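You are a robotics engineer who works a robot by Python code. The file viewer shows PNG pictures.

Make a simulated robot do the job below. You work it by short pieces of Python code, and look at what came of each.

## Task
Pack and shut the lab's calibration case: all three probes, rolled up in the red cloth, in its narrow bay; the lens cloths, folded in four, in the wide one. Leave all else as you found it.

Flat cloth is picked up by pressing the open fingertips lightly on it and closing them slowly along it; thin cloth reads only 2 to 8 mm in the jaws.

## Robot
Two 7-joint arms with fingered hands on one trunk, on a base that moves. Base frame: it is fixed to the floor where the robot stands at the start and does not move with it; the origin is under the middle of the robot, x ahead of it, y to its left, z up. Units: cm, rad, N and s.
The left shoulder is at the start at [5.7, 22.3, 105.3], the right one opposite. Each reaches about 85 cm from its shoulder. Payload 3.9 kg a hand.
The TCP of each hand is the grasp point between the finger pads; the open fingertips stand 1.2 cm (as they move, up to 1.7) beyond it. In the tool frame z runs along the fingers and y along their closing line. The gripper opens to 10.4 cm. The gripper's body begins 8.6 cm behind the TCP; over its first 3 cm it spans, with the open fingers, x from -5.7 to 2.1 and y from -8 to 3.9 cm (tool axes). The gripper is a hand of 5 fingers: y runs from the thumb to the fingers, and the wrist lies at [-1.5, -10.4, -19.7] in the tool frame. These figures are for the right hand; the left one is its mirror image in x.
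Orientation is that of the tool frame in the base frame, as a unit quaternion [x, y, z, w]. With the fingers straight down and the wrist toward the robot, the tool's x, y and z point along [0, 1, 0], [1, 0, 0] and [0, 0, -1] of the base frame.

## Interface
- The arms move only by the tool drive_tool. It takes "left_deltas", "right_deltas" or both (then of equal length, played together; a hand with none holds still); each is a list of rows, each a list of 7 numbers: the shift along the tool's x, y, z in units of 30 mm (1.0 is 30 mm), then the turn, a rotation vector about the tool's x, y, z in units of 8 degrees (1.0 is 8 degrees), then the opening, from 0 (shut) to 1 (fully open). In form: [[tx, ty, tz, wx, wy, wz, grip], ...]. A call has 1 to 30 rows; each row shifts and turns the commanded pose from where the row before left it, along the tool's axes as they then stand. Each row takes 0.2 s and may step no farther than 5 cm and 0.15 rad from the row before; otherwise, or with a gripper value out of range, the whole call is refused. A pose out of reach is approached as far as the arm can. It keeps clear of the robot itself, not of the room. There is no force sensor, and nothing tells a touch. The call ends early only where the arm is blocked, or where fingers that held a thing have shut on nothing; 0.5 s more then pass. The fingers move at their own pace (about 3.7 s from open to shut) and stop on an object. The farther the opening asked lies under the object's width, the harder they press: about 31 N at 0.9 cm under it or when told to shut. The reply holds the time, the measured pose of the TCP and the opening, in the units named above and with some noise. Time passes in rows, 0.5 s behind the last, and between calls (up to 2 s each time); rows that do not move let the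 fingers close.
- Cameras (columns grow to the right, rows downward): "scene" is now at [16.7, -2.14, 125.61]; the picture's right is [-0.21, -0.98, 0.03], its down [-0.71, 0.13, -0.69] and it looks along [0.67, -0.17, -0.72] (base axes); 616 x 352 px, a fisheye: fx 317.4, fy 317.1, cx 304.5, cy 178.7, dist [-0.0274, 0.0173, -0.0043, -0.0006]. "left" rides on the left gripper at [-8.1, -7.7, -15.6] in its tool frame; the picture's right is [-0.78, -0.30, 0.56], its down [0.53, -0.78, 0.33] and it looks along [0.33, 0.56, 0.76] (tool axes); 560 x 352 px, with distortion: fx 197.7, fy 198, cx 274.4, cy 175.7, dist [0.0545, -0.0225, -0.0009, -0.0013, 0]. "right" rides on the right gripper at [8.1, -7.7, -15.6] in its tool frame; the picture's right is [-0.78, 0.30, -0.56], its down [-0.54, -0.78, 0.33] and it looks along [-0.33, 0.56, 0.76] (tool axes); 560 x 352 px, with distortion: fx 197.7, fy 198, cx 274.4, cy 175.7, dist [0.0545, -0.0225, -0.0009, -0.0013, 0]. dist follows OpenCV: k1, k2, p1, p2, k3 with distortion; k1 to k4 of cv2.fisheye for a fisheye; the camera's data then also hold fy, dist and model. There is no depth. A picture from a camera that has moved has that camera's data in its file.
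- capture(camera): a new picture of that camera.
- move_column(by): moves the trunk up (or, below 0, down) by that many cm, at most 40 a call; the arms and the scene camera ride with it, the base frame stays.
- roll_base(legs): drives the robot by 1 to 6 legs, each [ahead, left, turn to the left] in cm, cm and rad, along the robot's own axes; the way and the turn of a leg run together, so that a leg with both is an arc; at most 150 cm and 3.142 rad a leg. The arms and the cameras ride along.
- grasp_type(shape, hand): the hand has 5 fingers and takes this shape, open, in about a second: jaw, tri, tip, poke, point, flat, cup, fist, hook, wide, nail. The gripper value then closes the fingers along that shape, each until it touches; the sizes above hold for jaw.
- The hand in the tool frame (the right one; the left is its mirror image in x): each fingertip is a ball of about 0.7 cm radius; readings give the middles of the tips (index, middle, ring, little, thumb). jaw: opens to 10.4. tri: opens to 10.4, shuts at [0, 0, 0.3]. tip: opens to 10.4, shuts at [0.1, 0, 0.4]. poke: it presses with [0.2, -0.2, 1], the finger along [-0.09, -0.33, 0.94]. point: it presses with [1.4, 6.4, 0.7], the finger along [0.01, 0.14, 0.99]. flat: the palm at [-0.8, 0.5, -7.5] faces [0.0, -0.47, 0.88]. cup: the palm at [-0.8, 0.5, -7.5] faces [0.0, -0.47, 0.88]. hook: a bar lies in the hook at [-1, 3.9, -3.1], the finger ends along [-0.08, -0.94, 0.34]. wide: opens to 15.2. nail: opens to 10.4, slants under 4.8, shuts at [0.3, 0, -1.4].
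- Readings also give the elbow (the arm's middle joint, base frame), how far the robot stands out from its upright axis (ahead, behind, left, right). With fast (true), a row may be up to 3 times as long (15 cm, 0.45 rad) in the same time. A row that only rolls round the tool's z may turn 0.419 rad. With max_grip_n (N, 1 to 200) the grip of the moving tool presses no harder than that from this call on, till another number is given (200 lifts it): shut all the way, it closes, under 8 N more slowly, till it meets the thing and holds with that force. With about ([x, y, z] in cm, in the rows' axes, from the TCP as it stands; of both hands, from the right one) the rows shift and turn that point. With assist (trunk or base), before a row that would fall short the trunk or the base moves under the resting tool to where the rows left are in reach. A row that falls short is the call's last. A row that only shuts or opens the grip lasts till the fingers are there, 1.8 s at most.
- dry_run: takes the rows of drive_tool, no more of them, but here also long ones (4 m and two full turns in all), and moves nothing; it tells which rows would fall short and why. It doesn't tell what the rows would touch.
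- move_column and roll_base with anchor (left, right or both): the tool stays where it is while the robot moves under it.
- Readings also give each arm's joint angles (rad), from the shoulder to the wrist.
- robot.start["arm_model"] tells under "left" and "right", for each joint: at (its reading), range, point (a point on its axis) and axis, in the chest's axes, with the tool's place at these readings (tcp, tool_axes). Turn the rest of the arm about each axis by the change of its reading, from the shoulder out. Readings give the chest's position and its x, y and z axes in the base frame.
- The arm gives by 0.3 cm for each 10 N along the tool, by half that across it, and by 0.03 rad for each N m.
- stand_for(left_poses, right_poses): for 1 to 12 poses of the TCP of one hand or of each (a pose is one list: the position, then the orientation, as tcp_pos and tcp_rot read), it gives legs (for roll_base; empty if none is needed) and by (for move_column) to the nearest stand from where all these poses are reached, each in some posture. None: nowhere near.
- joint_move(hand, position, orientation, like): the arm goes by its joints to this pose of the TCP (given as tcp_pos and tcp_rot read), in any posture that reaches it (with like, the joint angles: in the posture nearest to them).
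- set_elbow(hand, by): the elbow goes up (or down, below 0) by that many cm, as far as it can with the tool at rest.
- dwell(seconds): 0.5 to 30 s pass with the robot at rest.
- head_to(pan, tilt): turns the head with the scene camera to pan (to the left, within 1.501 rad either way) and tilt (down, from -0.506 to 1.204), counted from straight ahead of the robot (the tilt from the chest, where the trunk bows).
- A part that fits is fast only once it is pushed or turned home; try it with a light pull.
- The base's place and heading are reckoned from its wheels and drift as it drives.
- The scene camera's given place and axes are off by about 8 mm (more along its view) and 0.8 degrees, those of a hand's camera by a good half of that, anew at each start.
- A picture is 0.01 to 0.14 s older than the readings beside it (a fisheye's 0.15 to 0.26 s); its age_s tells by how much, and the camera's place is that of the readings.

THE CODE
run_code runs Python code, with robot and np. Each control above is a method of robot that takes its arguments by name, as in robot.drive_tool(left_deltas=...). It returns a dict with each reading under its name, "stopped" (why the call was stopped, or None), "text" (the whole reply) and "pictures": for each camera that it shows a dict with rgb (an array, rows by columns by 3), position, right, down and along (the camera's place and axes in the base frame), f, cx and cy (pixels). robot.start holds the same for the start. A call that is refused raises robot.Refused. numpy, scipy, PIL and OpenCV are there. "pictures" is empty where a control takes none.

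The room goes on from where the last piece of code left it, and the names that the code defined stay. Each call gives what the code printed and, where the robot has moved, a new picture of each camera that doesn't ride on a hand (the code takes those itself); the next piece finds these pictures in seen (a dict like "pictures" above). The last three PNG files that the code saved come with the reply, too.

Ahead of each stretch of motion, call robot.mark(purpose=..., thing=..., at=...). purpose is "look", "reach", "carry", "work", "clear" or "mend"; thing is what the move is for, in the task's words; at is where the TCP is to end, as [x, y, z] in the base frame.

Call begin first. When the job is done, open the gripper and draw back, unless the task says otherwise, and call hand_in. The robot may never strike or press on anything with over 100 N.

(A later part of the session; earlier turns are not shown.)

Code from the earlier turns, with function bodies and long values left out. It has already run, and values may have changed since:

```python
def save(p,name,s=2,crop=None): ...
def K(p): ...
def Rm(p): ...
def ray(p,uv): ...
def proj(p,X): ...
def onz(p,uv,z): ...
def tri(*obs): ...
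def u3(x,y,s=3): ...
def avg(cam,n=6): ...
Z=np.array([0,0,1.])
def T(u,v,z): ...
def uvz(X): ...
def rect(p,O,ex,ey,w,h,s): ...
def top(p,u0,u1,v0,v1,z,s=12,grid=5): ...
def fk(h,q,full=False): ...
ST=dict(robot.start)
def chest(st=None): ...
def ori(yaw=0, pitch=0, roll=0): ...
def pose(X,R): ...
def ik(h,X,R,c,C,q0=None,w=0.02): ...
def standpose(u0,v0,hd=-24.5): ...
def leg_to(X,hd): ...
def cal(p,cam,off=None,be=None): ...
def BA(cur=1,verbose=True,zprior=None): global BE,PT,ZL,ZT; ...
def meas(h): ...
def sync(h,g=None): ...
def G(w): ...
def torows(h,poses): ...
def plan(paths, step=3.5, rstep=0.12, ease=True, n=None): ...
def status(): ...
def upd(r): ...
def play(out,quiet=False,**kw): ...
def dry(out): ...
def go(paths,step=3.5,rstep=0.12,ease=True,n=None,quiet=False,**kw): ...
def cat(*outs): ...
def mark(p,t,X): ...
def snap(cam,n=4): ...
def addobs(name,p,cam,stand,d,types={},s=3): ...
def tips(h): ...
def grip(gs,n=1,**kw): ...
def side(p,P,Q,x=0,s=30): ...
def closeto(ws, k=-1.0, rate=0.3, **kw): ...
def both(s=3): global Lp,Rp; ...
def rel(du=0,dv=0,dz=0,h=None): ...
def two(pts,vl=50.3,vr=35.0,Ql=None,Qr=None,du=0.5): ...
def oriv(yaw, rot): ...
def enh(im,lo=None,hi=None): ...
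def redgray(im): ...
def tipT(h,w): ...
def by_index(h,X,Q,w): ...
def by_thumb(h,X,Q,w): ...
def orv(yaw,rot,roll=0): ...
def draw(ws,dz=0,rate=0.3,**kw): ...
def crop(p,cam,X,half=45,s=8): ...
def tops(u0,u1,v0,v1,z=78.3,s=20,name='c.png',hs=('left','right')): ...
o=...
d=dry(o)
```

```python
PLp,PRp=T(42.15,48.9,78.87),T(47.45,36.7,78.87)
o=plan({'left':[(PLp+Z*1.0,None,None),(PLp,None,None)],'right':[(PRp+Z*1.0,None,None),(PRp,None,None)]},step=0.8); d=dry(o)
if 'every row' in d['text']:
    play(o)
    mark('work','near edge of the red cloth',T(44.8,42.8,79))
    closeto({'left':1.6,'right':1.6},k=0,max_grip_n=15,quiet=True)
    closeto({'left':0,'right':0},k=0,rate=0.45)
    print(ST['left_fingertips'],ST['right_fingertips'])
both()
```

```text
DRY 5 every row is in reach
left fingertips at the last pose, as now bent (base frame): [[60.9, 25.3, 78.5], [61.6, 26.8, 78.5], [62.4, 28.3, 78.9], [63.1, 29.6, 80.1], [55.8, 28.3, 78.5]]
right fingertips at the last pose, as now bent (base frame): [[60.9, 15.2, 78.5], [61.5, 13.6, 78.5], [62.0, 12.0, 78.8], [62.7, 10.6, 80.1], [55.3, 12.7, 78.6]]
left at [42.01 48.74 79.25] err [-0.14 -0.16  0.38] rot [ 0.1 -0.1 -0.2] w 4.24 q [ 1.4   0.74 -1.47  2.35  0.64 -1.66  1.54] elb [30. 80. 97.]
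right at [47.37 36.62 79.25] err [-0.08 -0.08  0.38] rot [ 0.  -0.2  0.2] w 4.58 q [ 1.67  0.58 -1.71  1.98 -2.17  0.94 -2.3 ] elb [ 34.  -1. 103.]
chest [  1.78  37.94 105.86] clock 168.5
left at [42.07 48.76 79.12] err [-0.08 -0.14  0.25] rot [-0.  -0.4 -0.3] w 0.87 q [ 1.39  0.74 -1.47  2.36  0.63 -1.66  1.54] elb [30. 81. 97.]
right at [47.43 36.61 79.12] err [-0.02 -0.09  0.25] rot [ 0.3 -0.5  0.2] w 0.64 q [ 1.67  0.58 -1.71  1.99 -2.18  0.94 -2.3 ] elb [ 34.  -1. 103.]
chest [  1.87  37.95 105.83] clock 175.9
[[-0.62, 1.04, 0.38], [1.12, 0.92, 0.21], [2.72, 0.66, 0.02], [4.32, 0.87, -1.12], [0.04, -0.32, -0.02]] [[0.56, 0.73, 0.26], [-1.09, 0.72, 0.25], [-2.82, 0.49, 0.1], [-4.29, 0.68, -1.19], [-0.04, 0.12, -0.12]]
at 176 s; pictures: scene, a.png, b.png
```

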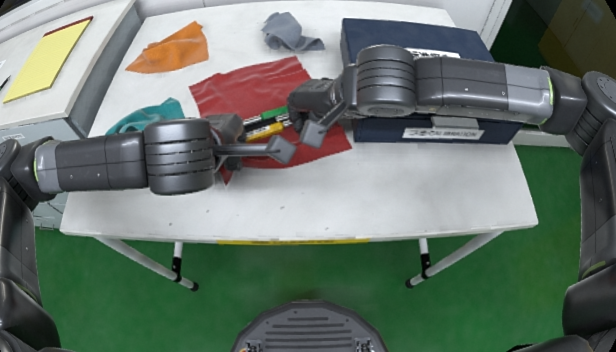

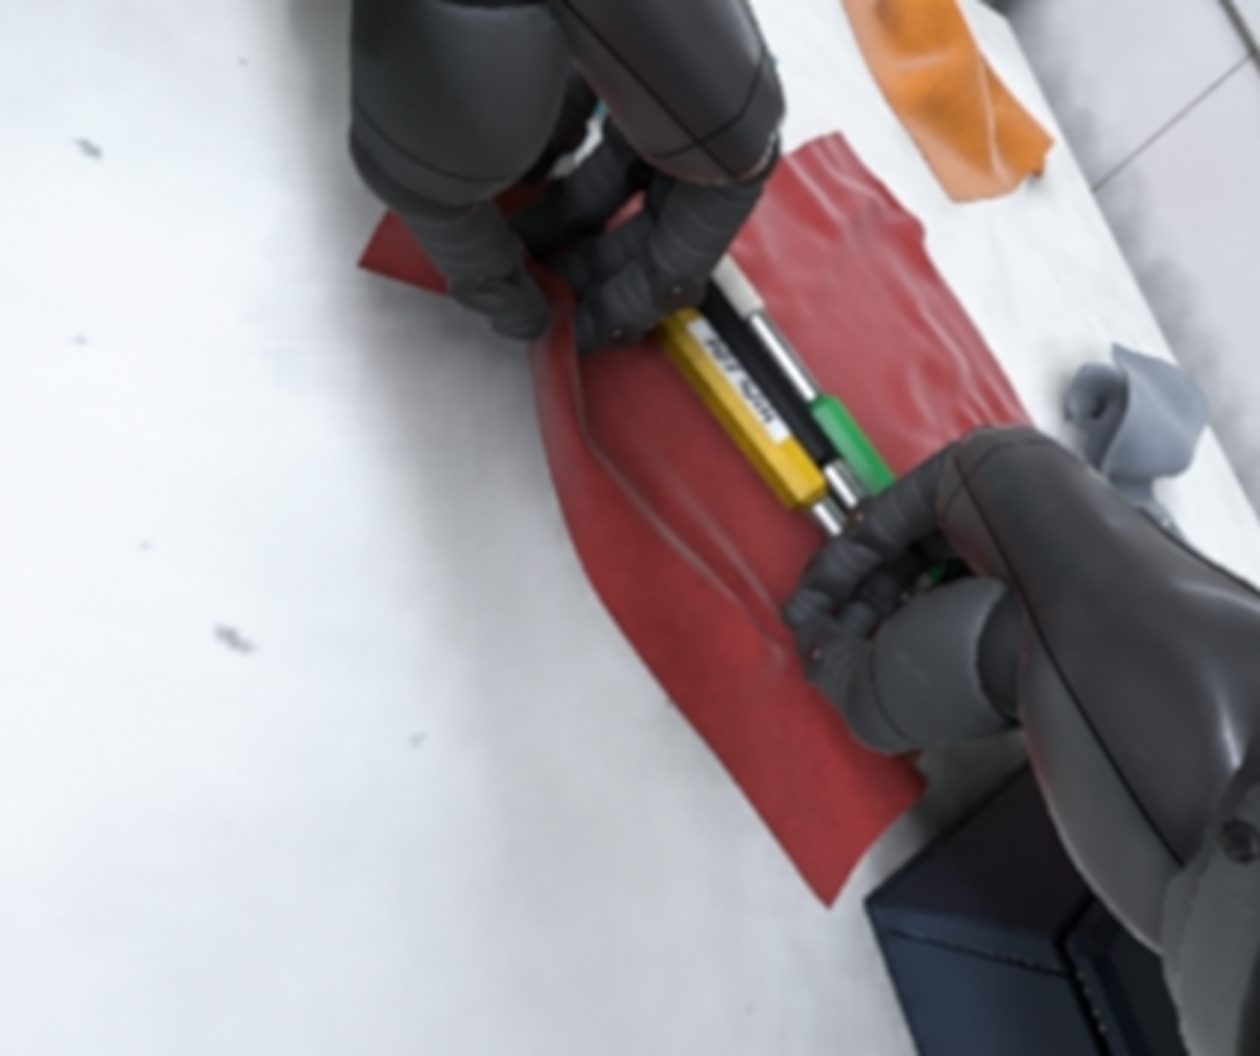

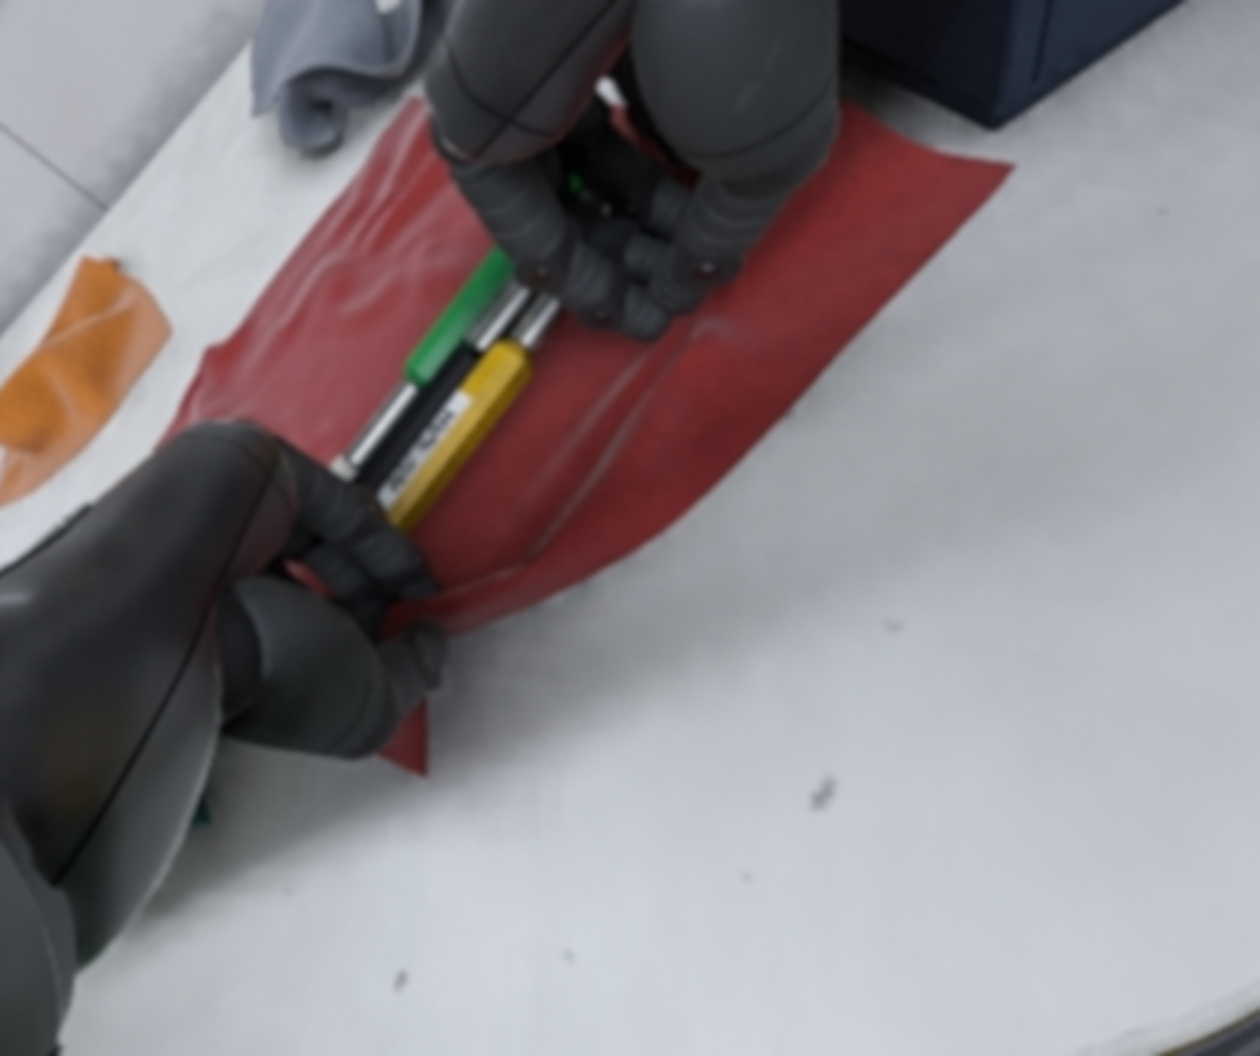

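```python
mark('mend','near edge of the red cloth, right hand',T(46,35,78.9))
ok=go({'right':[(T(47.2,36.3,80.0),None,G(1.5)),(T(46.2,35.2,80.8),ori(41,2),G(4.6))]},n=9,ease=False)
both(); tops(32,66,24,60,78.3,hs=('right',))
```

```text
left at [42.09 48.74 79.12] err [-0.06 -0.16  0.25] rot [-0.  -0.4 -0.3] w 0.78 q [ 1.39  0.74 -1.47  2.36  0.63 -1.66  1.54] elb [30. 81. 97.]
right at [46.08 35.06 80.86] err [-0.12 -0.14  0.06] rot [0.1 0.  0.1] w 4.56 q [ 1.69  0.65 -1.68  2.09 -2.2   0.98 -2.24] elb [ 32.  -3. 104.]
chest [  1.9   37.93 105.83] clock 178.3
at 178 s; pictures: scene, a.png, b.png, c.png
```

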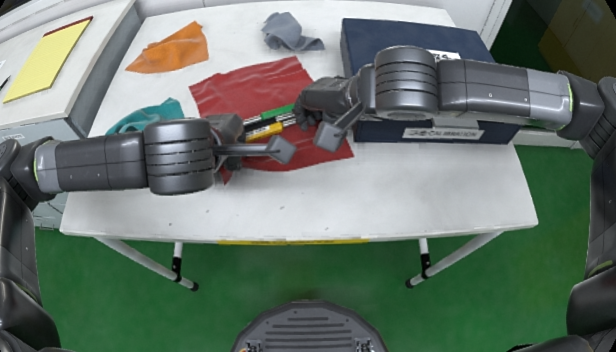

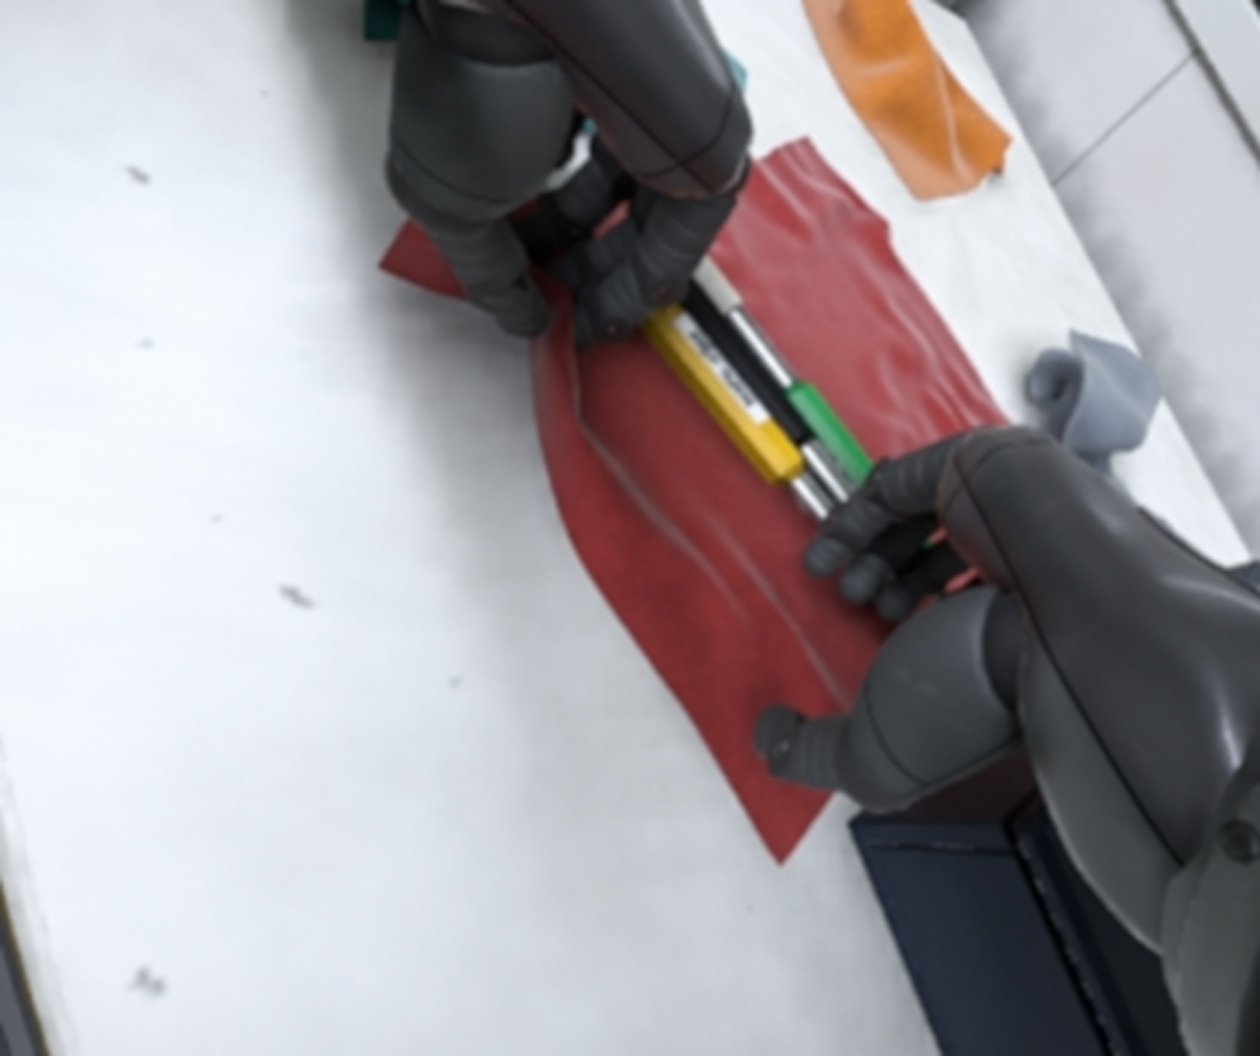

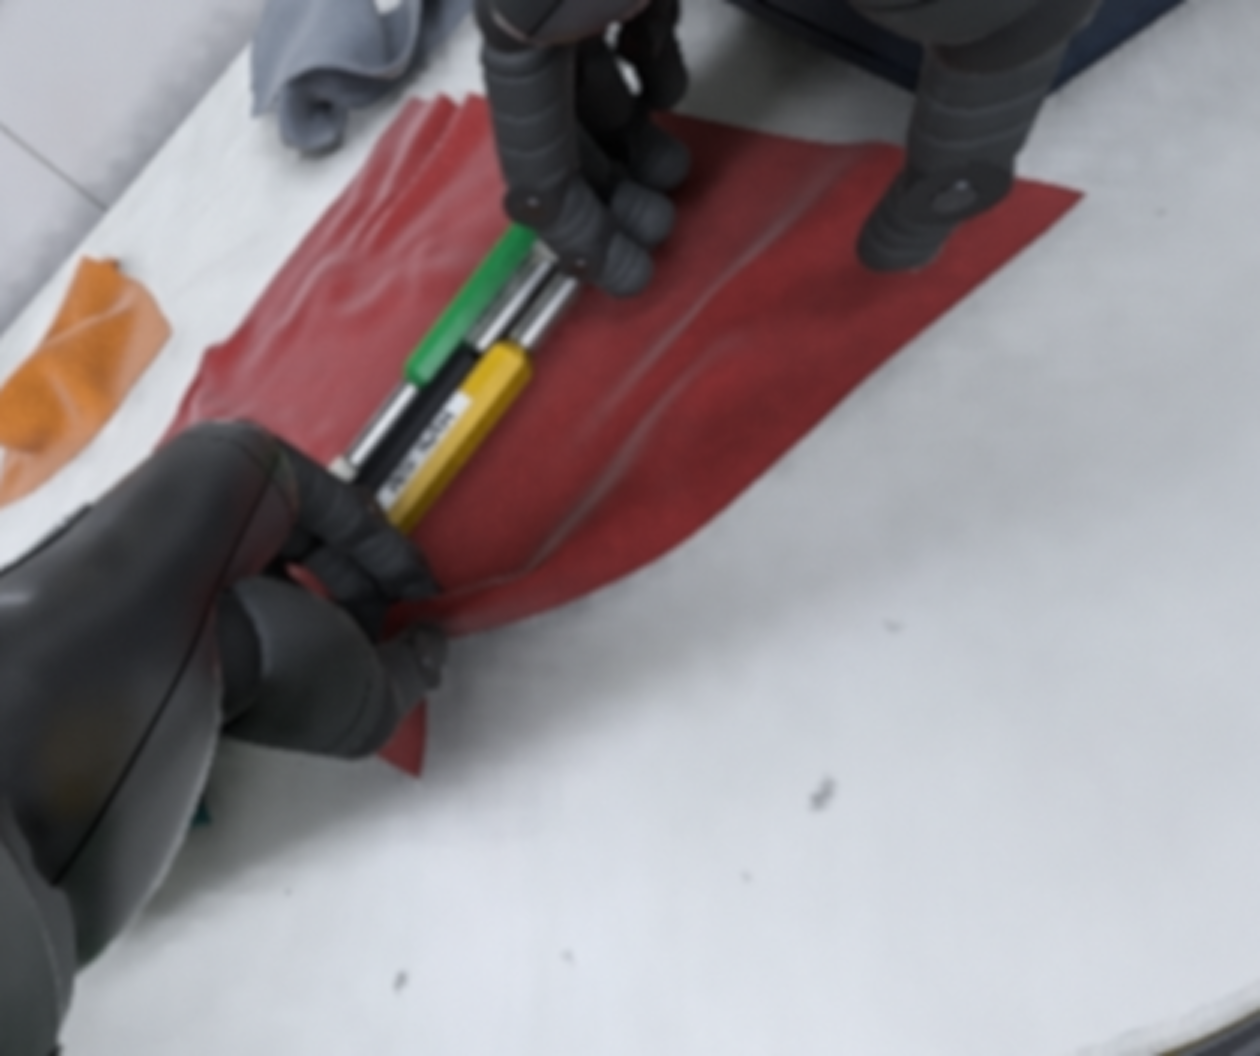

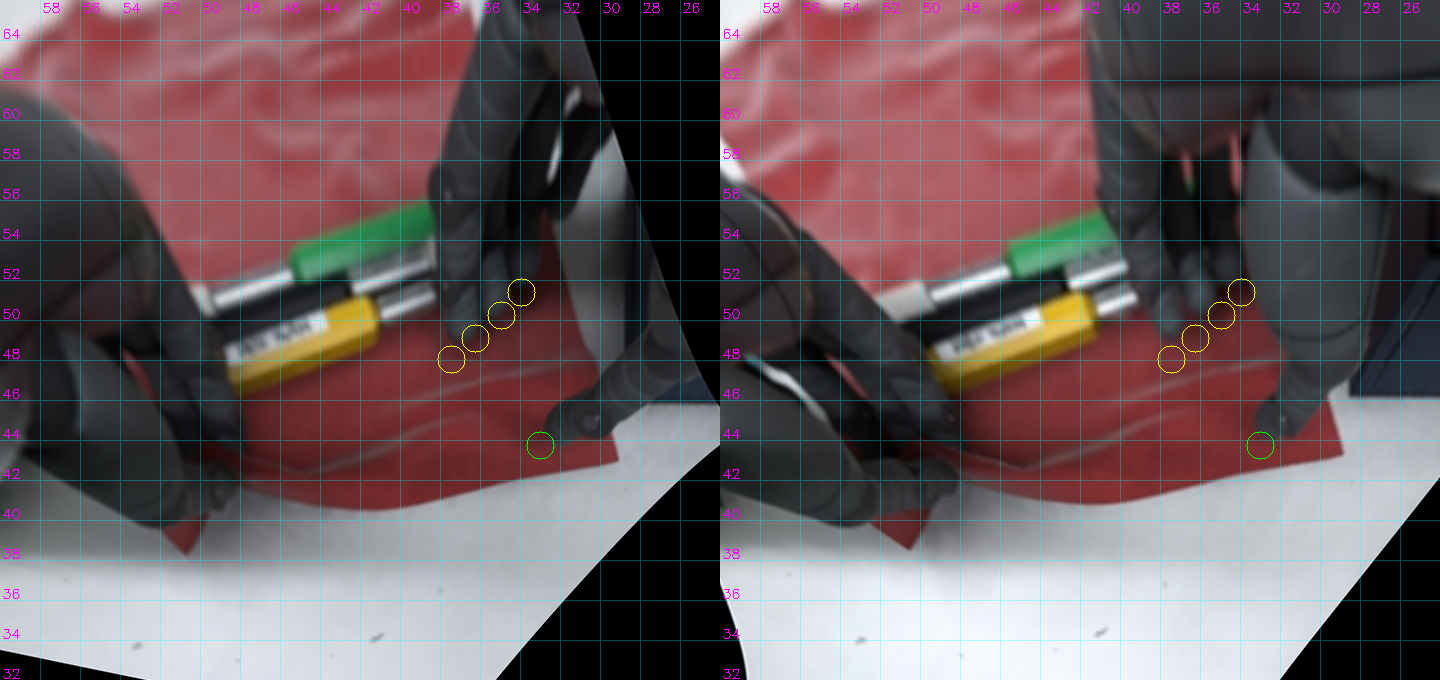

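```python
go({'right':[(T(45.8,35.3,79.9),None,None),(T(45.8,35.3,78.9),None,None)]},step=0.7)
print(uvz(tips('right')))
closeto({'right':1.8},k=0,quiet=True); print(ST['right_fingertips'])
both()
```

```text
left at [42.08 48.74 79.12] err [-0.07 -0.16  0.25] rot [-0.  -0.4 -0.3] w 0.78 q [ 1.39  0.74 -1.47  2.35  0.63 -1.66  1.54] elb [30. 81. 97.]
right at [45.72 35.22 79.31] err [-0.08 -0.08  0.41] rot [0.1 0.1 0.2] w 4.65 q [ 1.65  0.64 -1.7   2.08 -2.25  0.97 -2.22] elb [ 32.  -3. 103.]
chest [  1.82  37.94 105.85] clock 179.6
[[47.67 37.6  78.99]
 [48.73 36.38 78.97]
 [49.85 35.09 79.32]
 [51.03 34.12 80.63]
 [43.38 33.15 78.89]]
[[0.61, 1.69, 0.38], [-1.12, 1.61, 0.43], [-2.79, 1.6, 0.06], [-4.38, 1.82, -1.22], [0.0, -1.25, 0.15]]
at 184 s; pictures: scene, a.png, b.png
```

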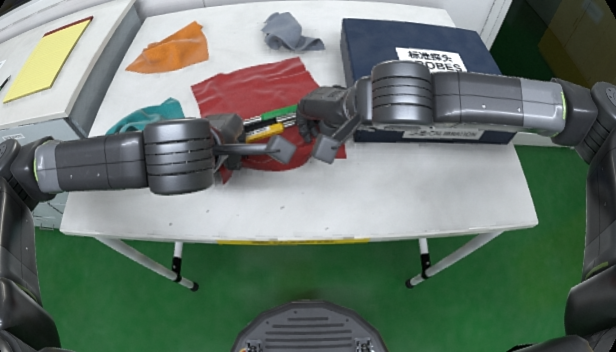

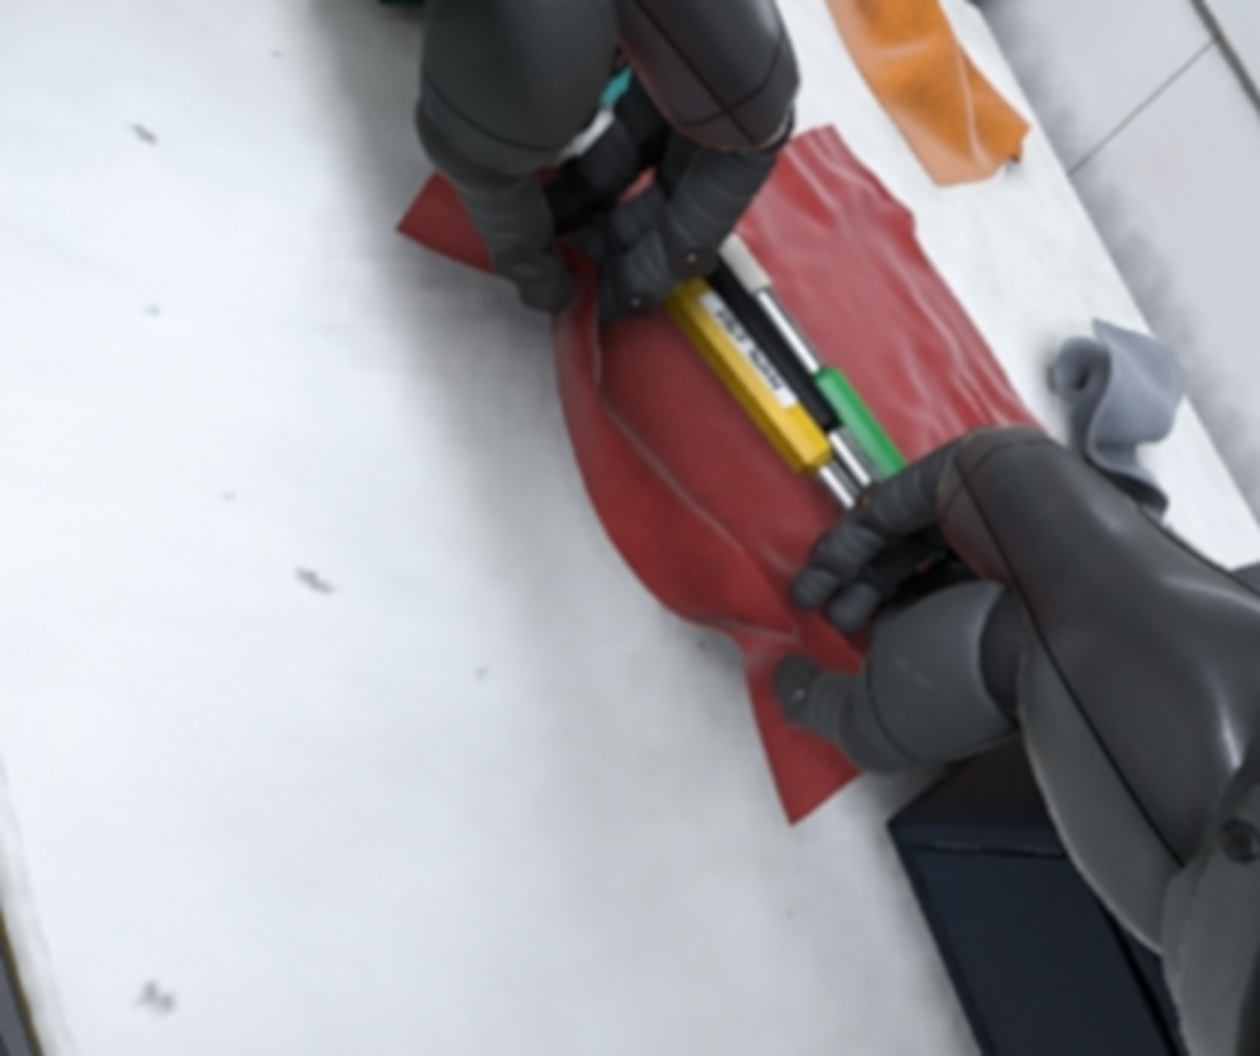

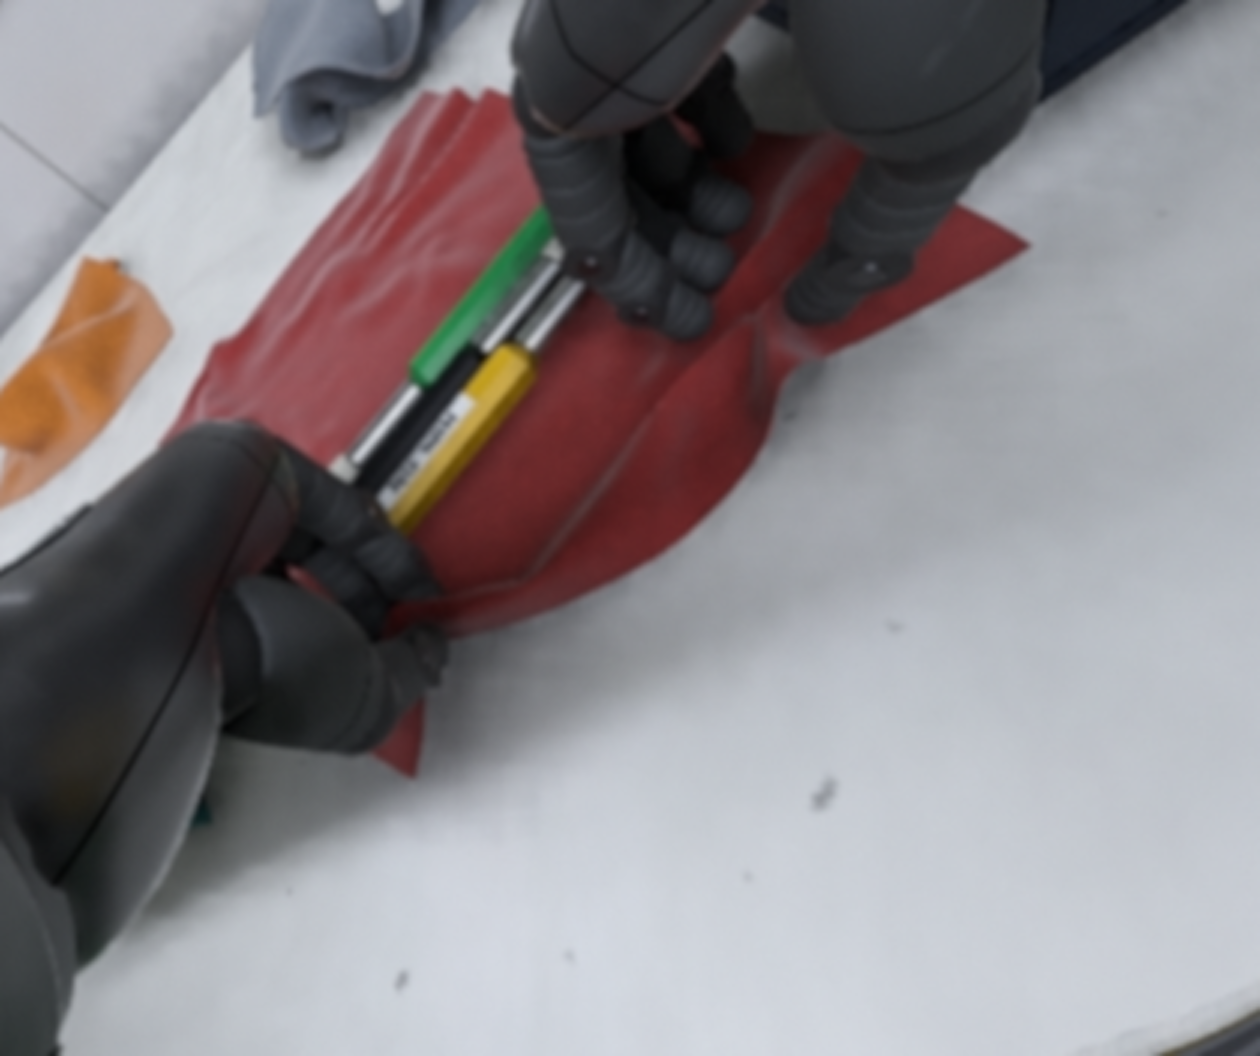

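```python
go({'right':[(rel(0,0,-0.08,'right'),None,None)]},n=1,quiet=True)
closeto({'right':0},k=0.5,rate=0.3); print(ST['right_fingertips'])
mark('work','near edge of the red cloth over the probes',T(51,45,82))
go({'right':[(rel(0.4,-0.6,2.4,'right'),None,None)],'left':[(rel(0.4,0.5,2.4,'left'),None,None)]},step=0.7); print(ST['left_fingertips'],ST['right_fingertips'])
both()
```

```text
left at [42.09 48.75 79.17] err [-0.06 -0.15  0.3 ] rot [-0.  -0.4 -0.3] w 0.55 q [ 1.39  0.74 -1.47  2.35  0.63 -1.66  1.54] elb [30. 81. 97.]
right at [46.08 35.43 79.12] err [-0.06 -0.17  0.3 ] rot [ 0.3 -0.1  0.1] w 0.51 q [ 1.65  0.64 -1.7   2.07 -2.26  0.97 -2.22] elb [ 33.  -3. 102.]
chest [  1.84  37.94 105.83] clock 187.3
[[0.72, 0.73, 0.32], [-1.09, 0.57, 0.15], [-2.76, 0.42, 0.06], [-4.24, 0.61, -1.24], [0.0, -0.18, 0.08]]
left at [42.43 49.32 81.19] err [-0.12 -0.08 -0.08] rot [ 0.2 -0.  -0.2] w 0.51 q [ 1.43  0.75 -1.42  2.37  0.71 -1.68  1.51] elb [30. 81. 98.]
right at [46.47 34.83 81.26] err [-0.07 -0.17  0.04] rot [0.1 0.  0.2] w 0.34 q [ 1.69  0.66 -1.68  2.08 -2.18  0.98 -2.26] elb [ 32.  -3. 104.]
chest [  1.96  37.95 105.82] clock 189.5
[[-0.64, 0.99, 0.4], [1.11, 0.69, 0.19], [2.72, 0.47, 0.09], [4.33, 0.75, -1.17], [-0.04, -0.24, -0.02]] [[0.61, 0.64, 0.25], [-1.03, 0.55, 0.22], [-2.74, 0.29, 0.11], [-4.22, 0.52, -1.23], [-0.13, 0.18, -0.16]]
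at 190 s; pictures: scene, a.png, b.png
```

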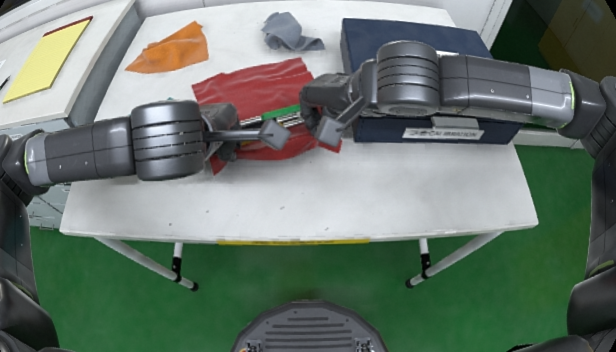

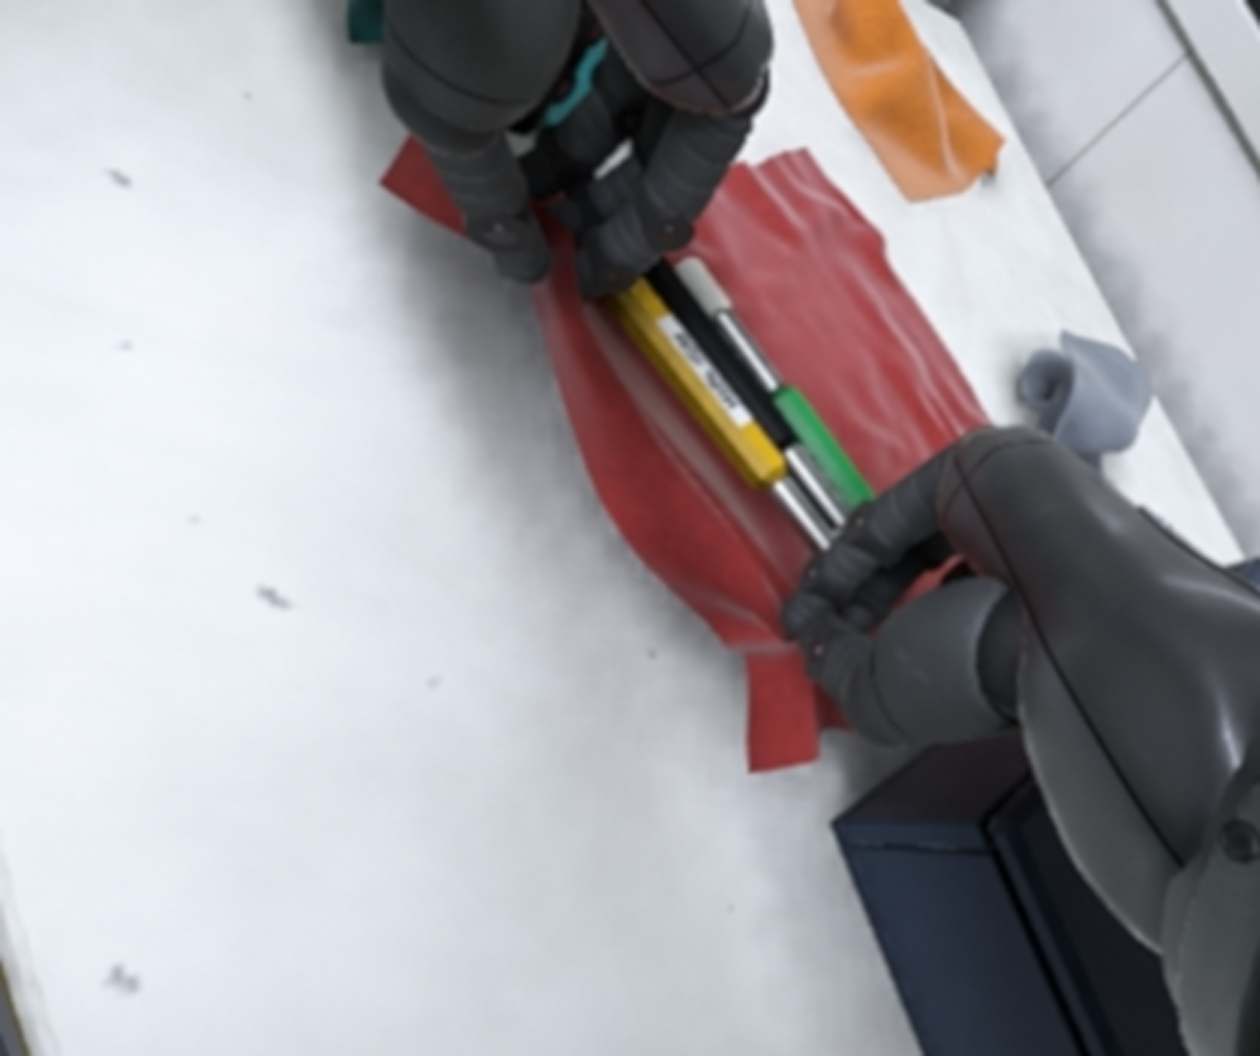

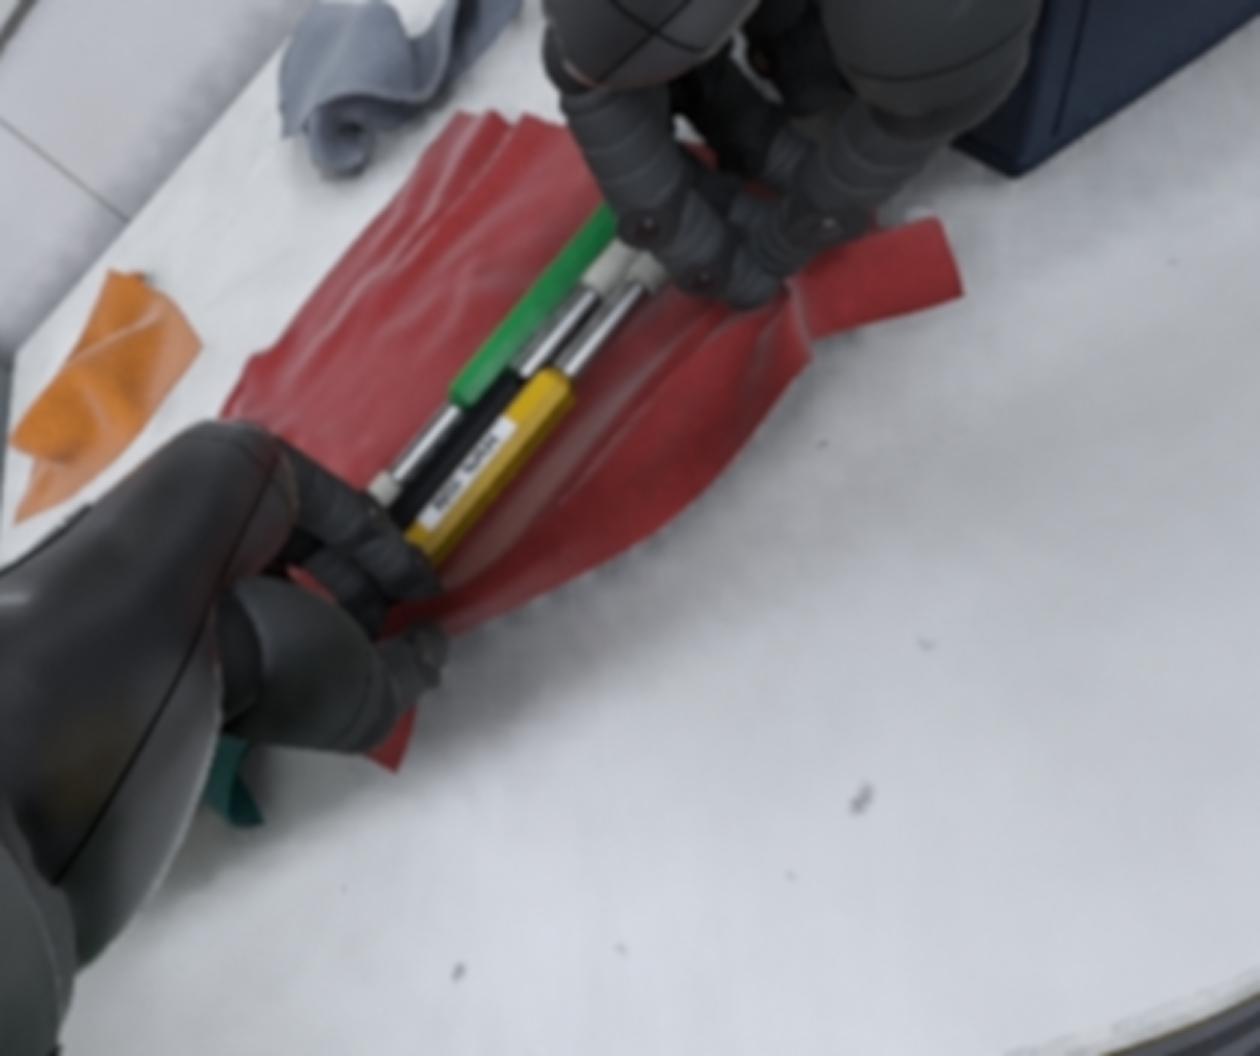

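```python
status()
both()
p=avg('scene',3); save(p,'c.png',2)
```

```text
left at [42.43 49.32 81.19] err [-0.12 -0.08 -0.08] rot [ 0.2 -0.  -0.2] w 0.51 q [ 1.43  0.75 -1.42  2.37  0.71 -1.68  1.51] elb [30. 81. 98.]
right at [46.47 34.83 81.26] err [-0.07 -0.17  0.04] rot [0.1 0.  0.2] w 0.34 q [ 1.69  0.66 -1.68  2.08 -2.18  0.98 -2.26] elb [ 32.  -3. 104.]
chest [  1.96  37.95 105.82] clock 189.5
at 190 s; pictures: a.png, b.png, c.png
```

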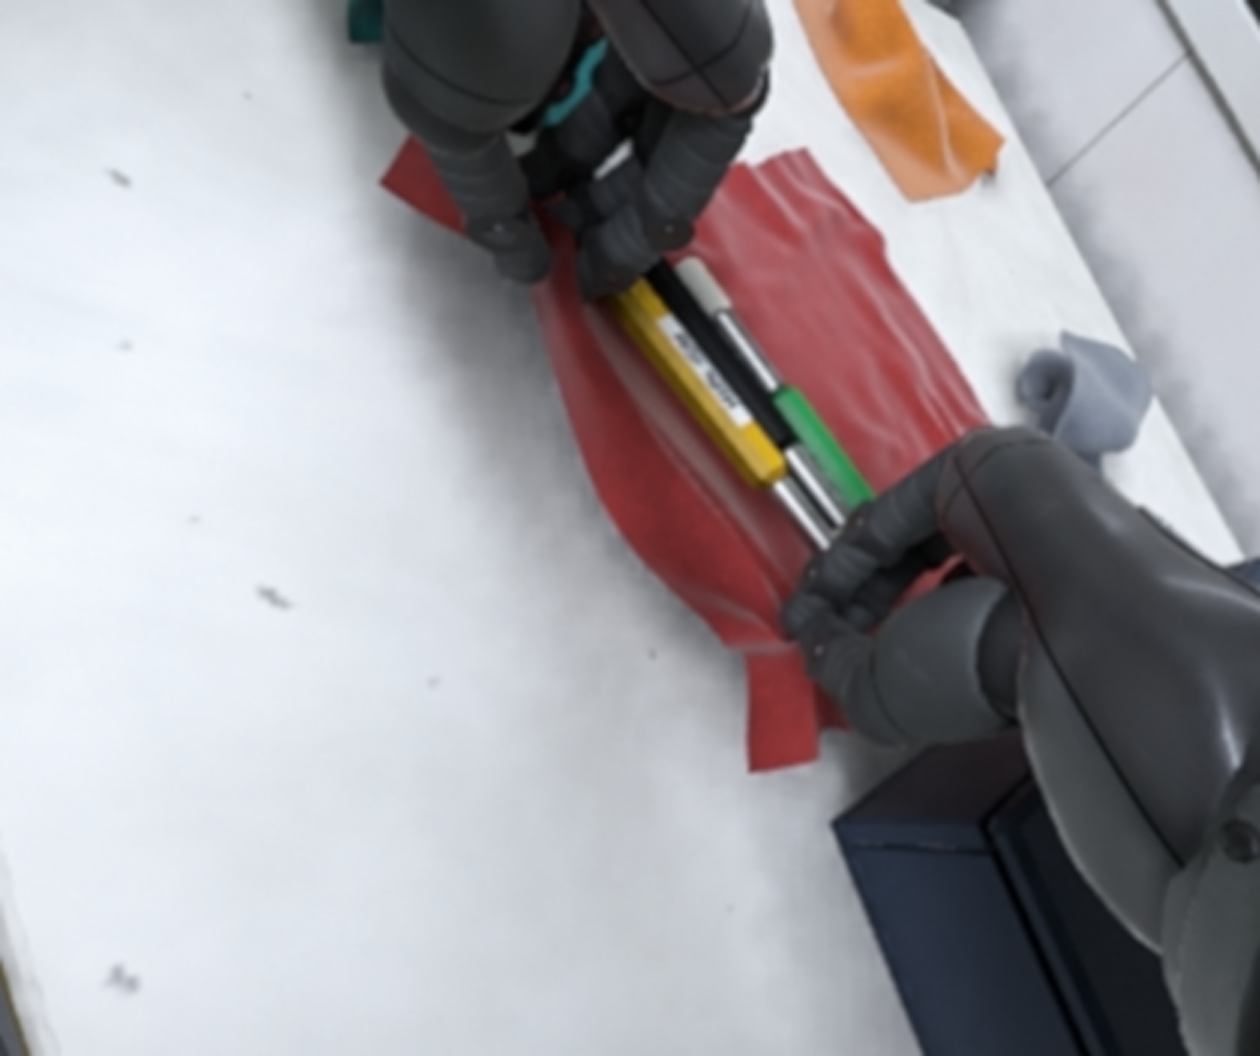

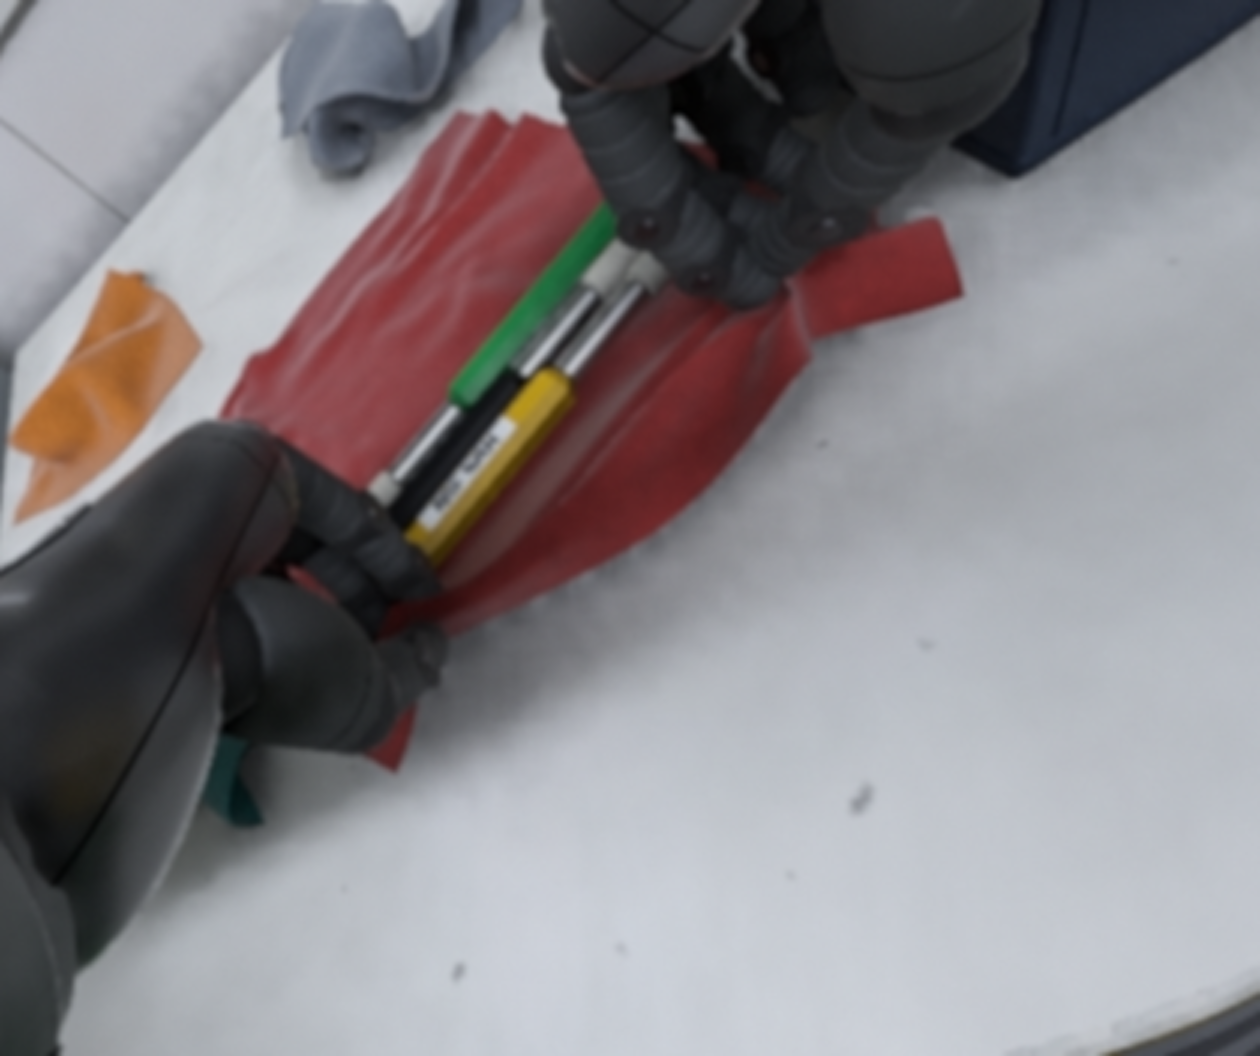

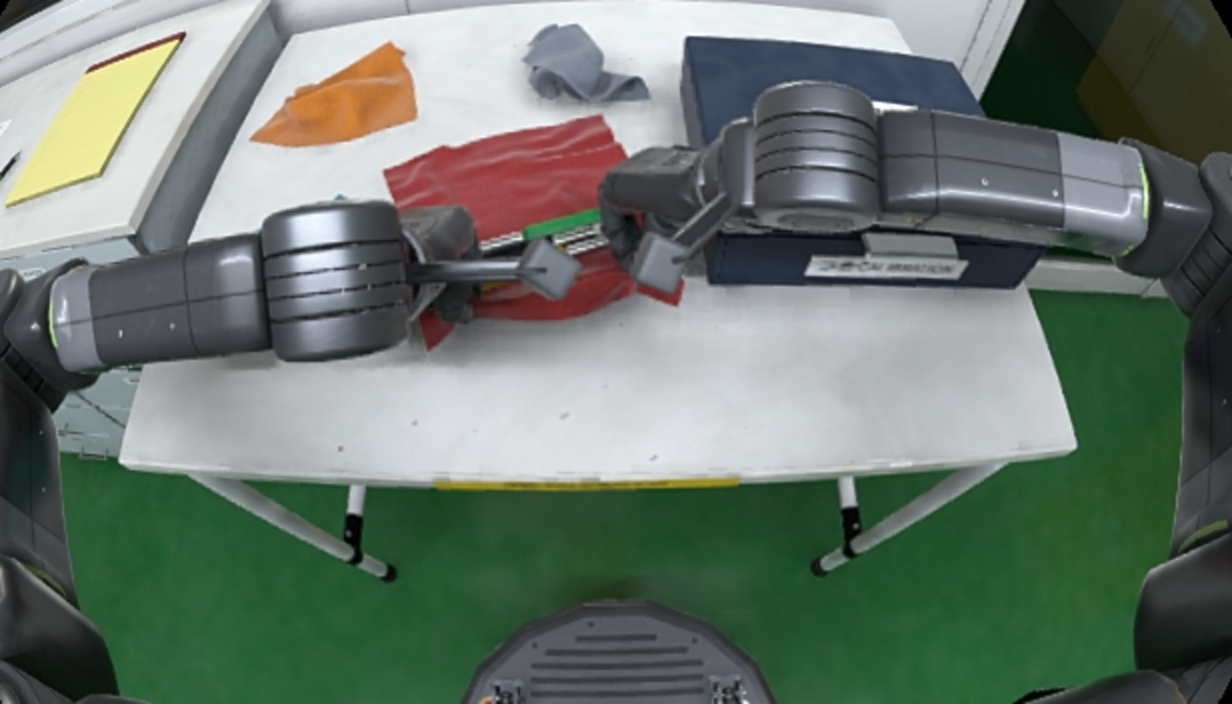

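```python
tops(34,72,24,66,z=78.6,s=16)
save(Rp,'a.png',8,(200,150,340,270)); save(Lp,'b.png',8,(320,50,480,150))
print(uvz(tips('left')).round(2)); print(uvz(tips('right')).round(2))
```

```text
[[43.42 48.67 80.8 ]
 [43.13 50.42 81.01]
 [42.91 52.03 81.11]
 [43.19 53.64 82.38]
 [42.19 49.28 81.21]]
[[46.56 35.71 81.03]
 [47.57 34.42 81.06]
 [48.5  32.96 81.16]
 [49.61 31.96 82.5 ]
 [46.69 34.84 81.43]]
at 190 s; pictures: c.png, a.png, b.png
```

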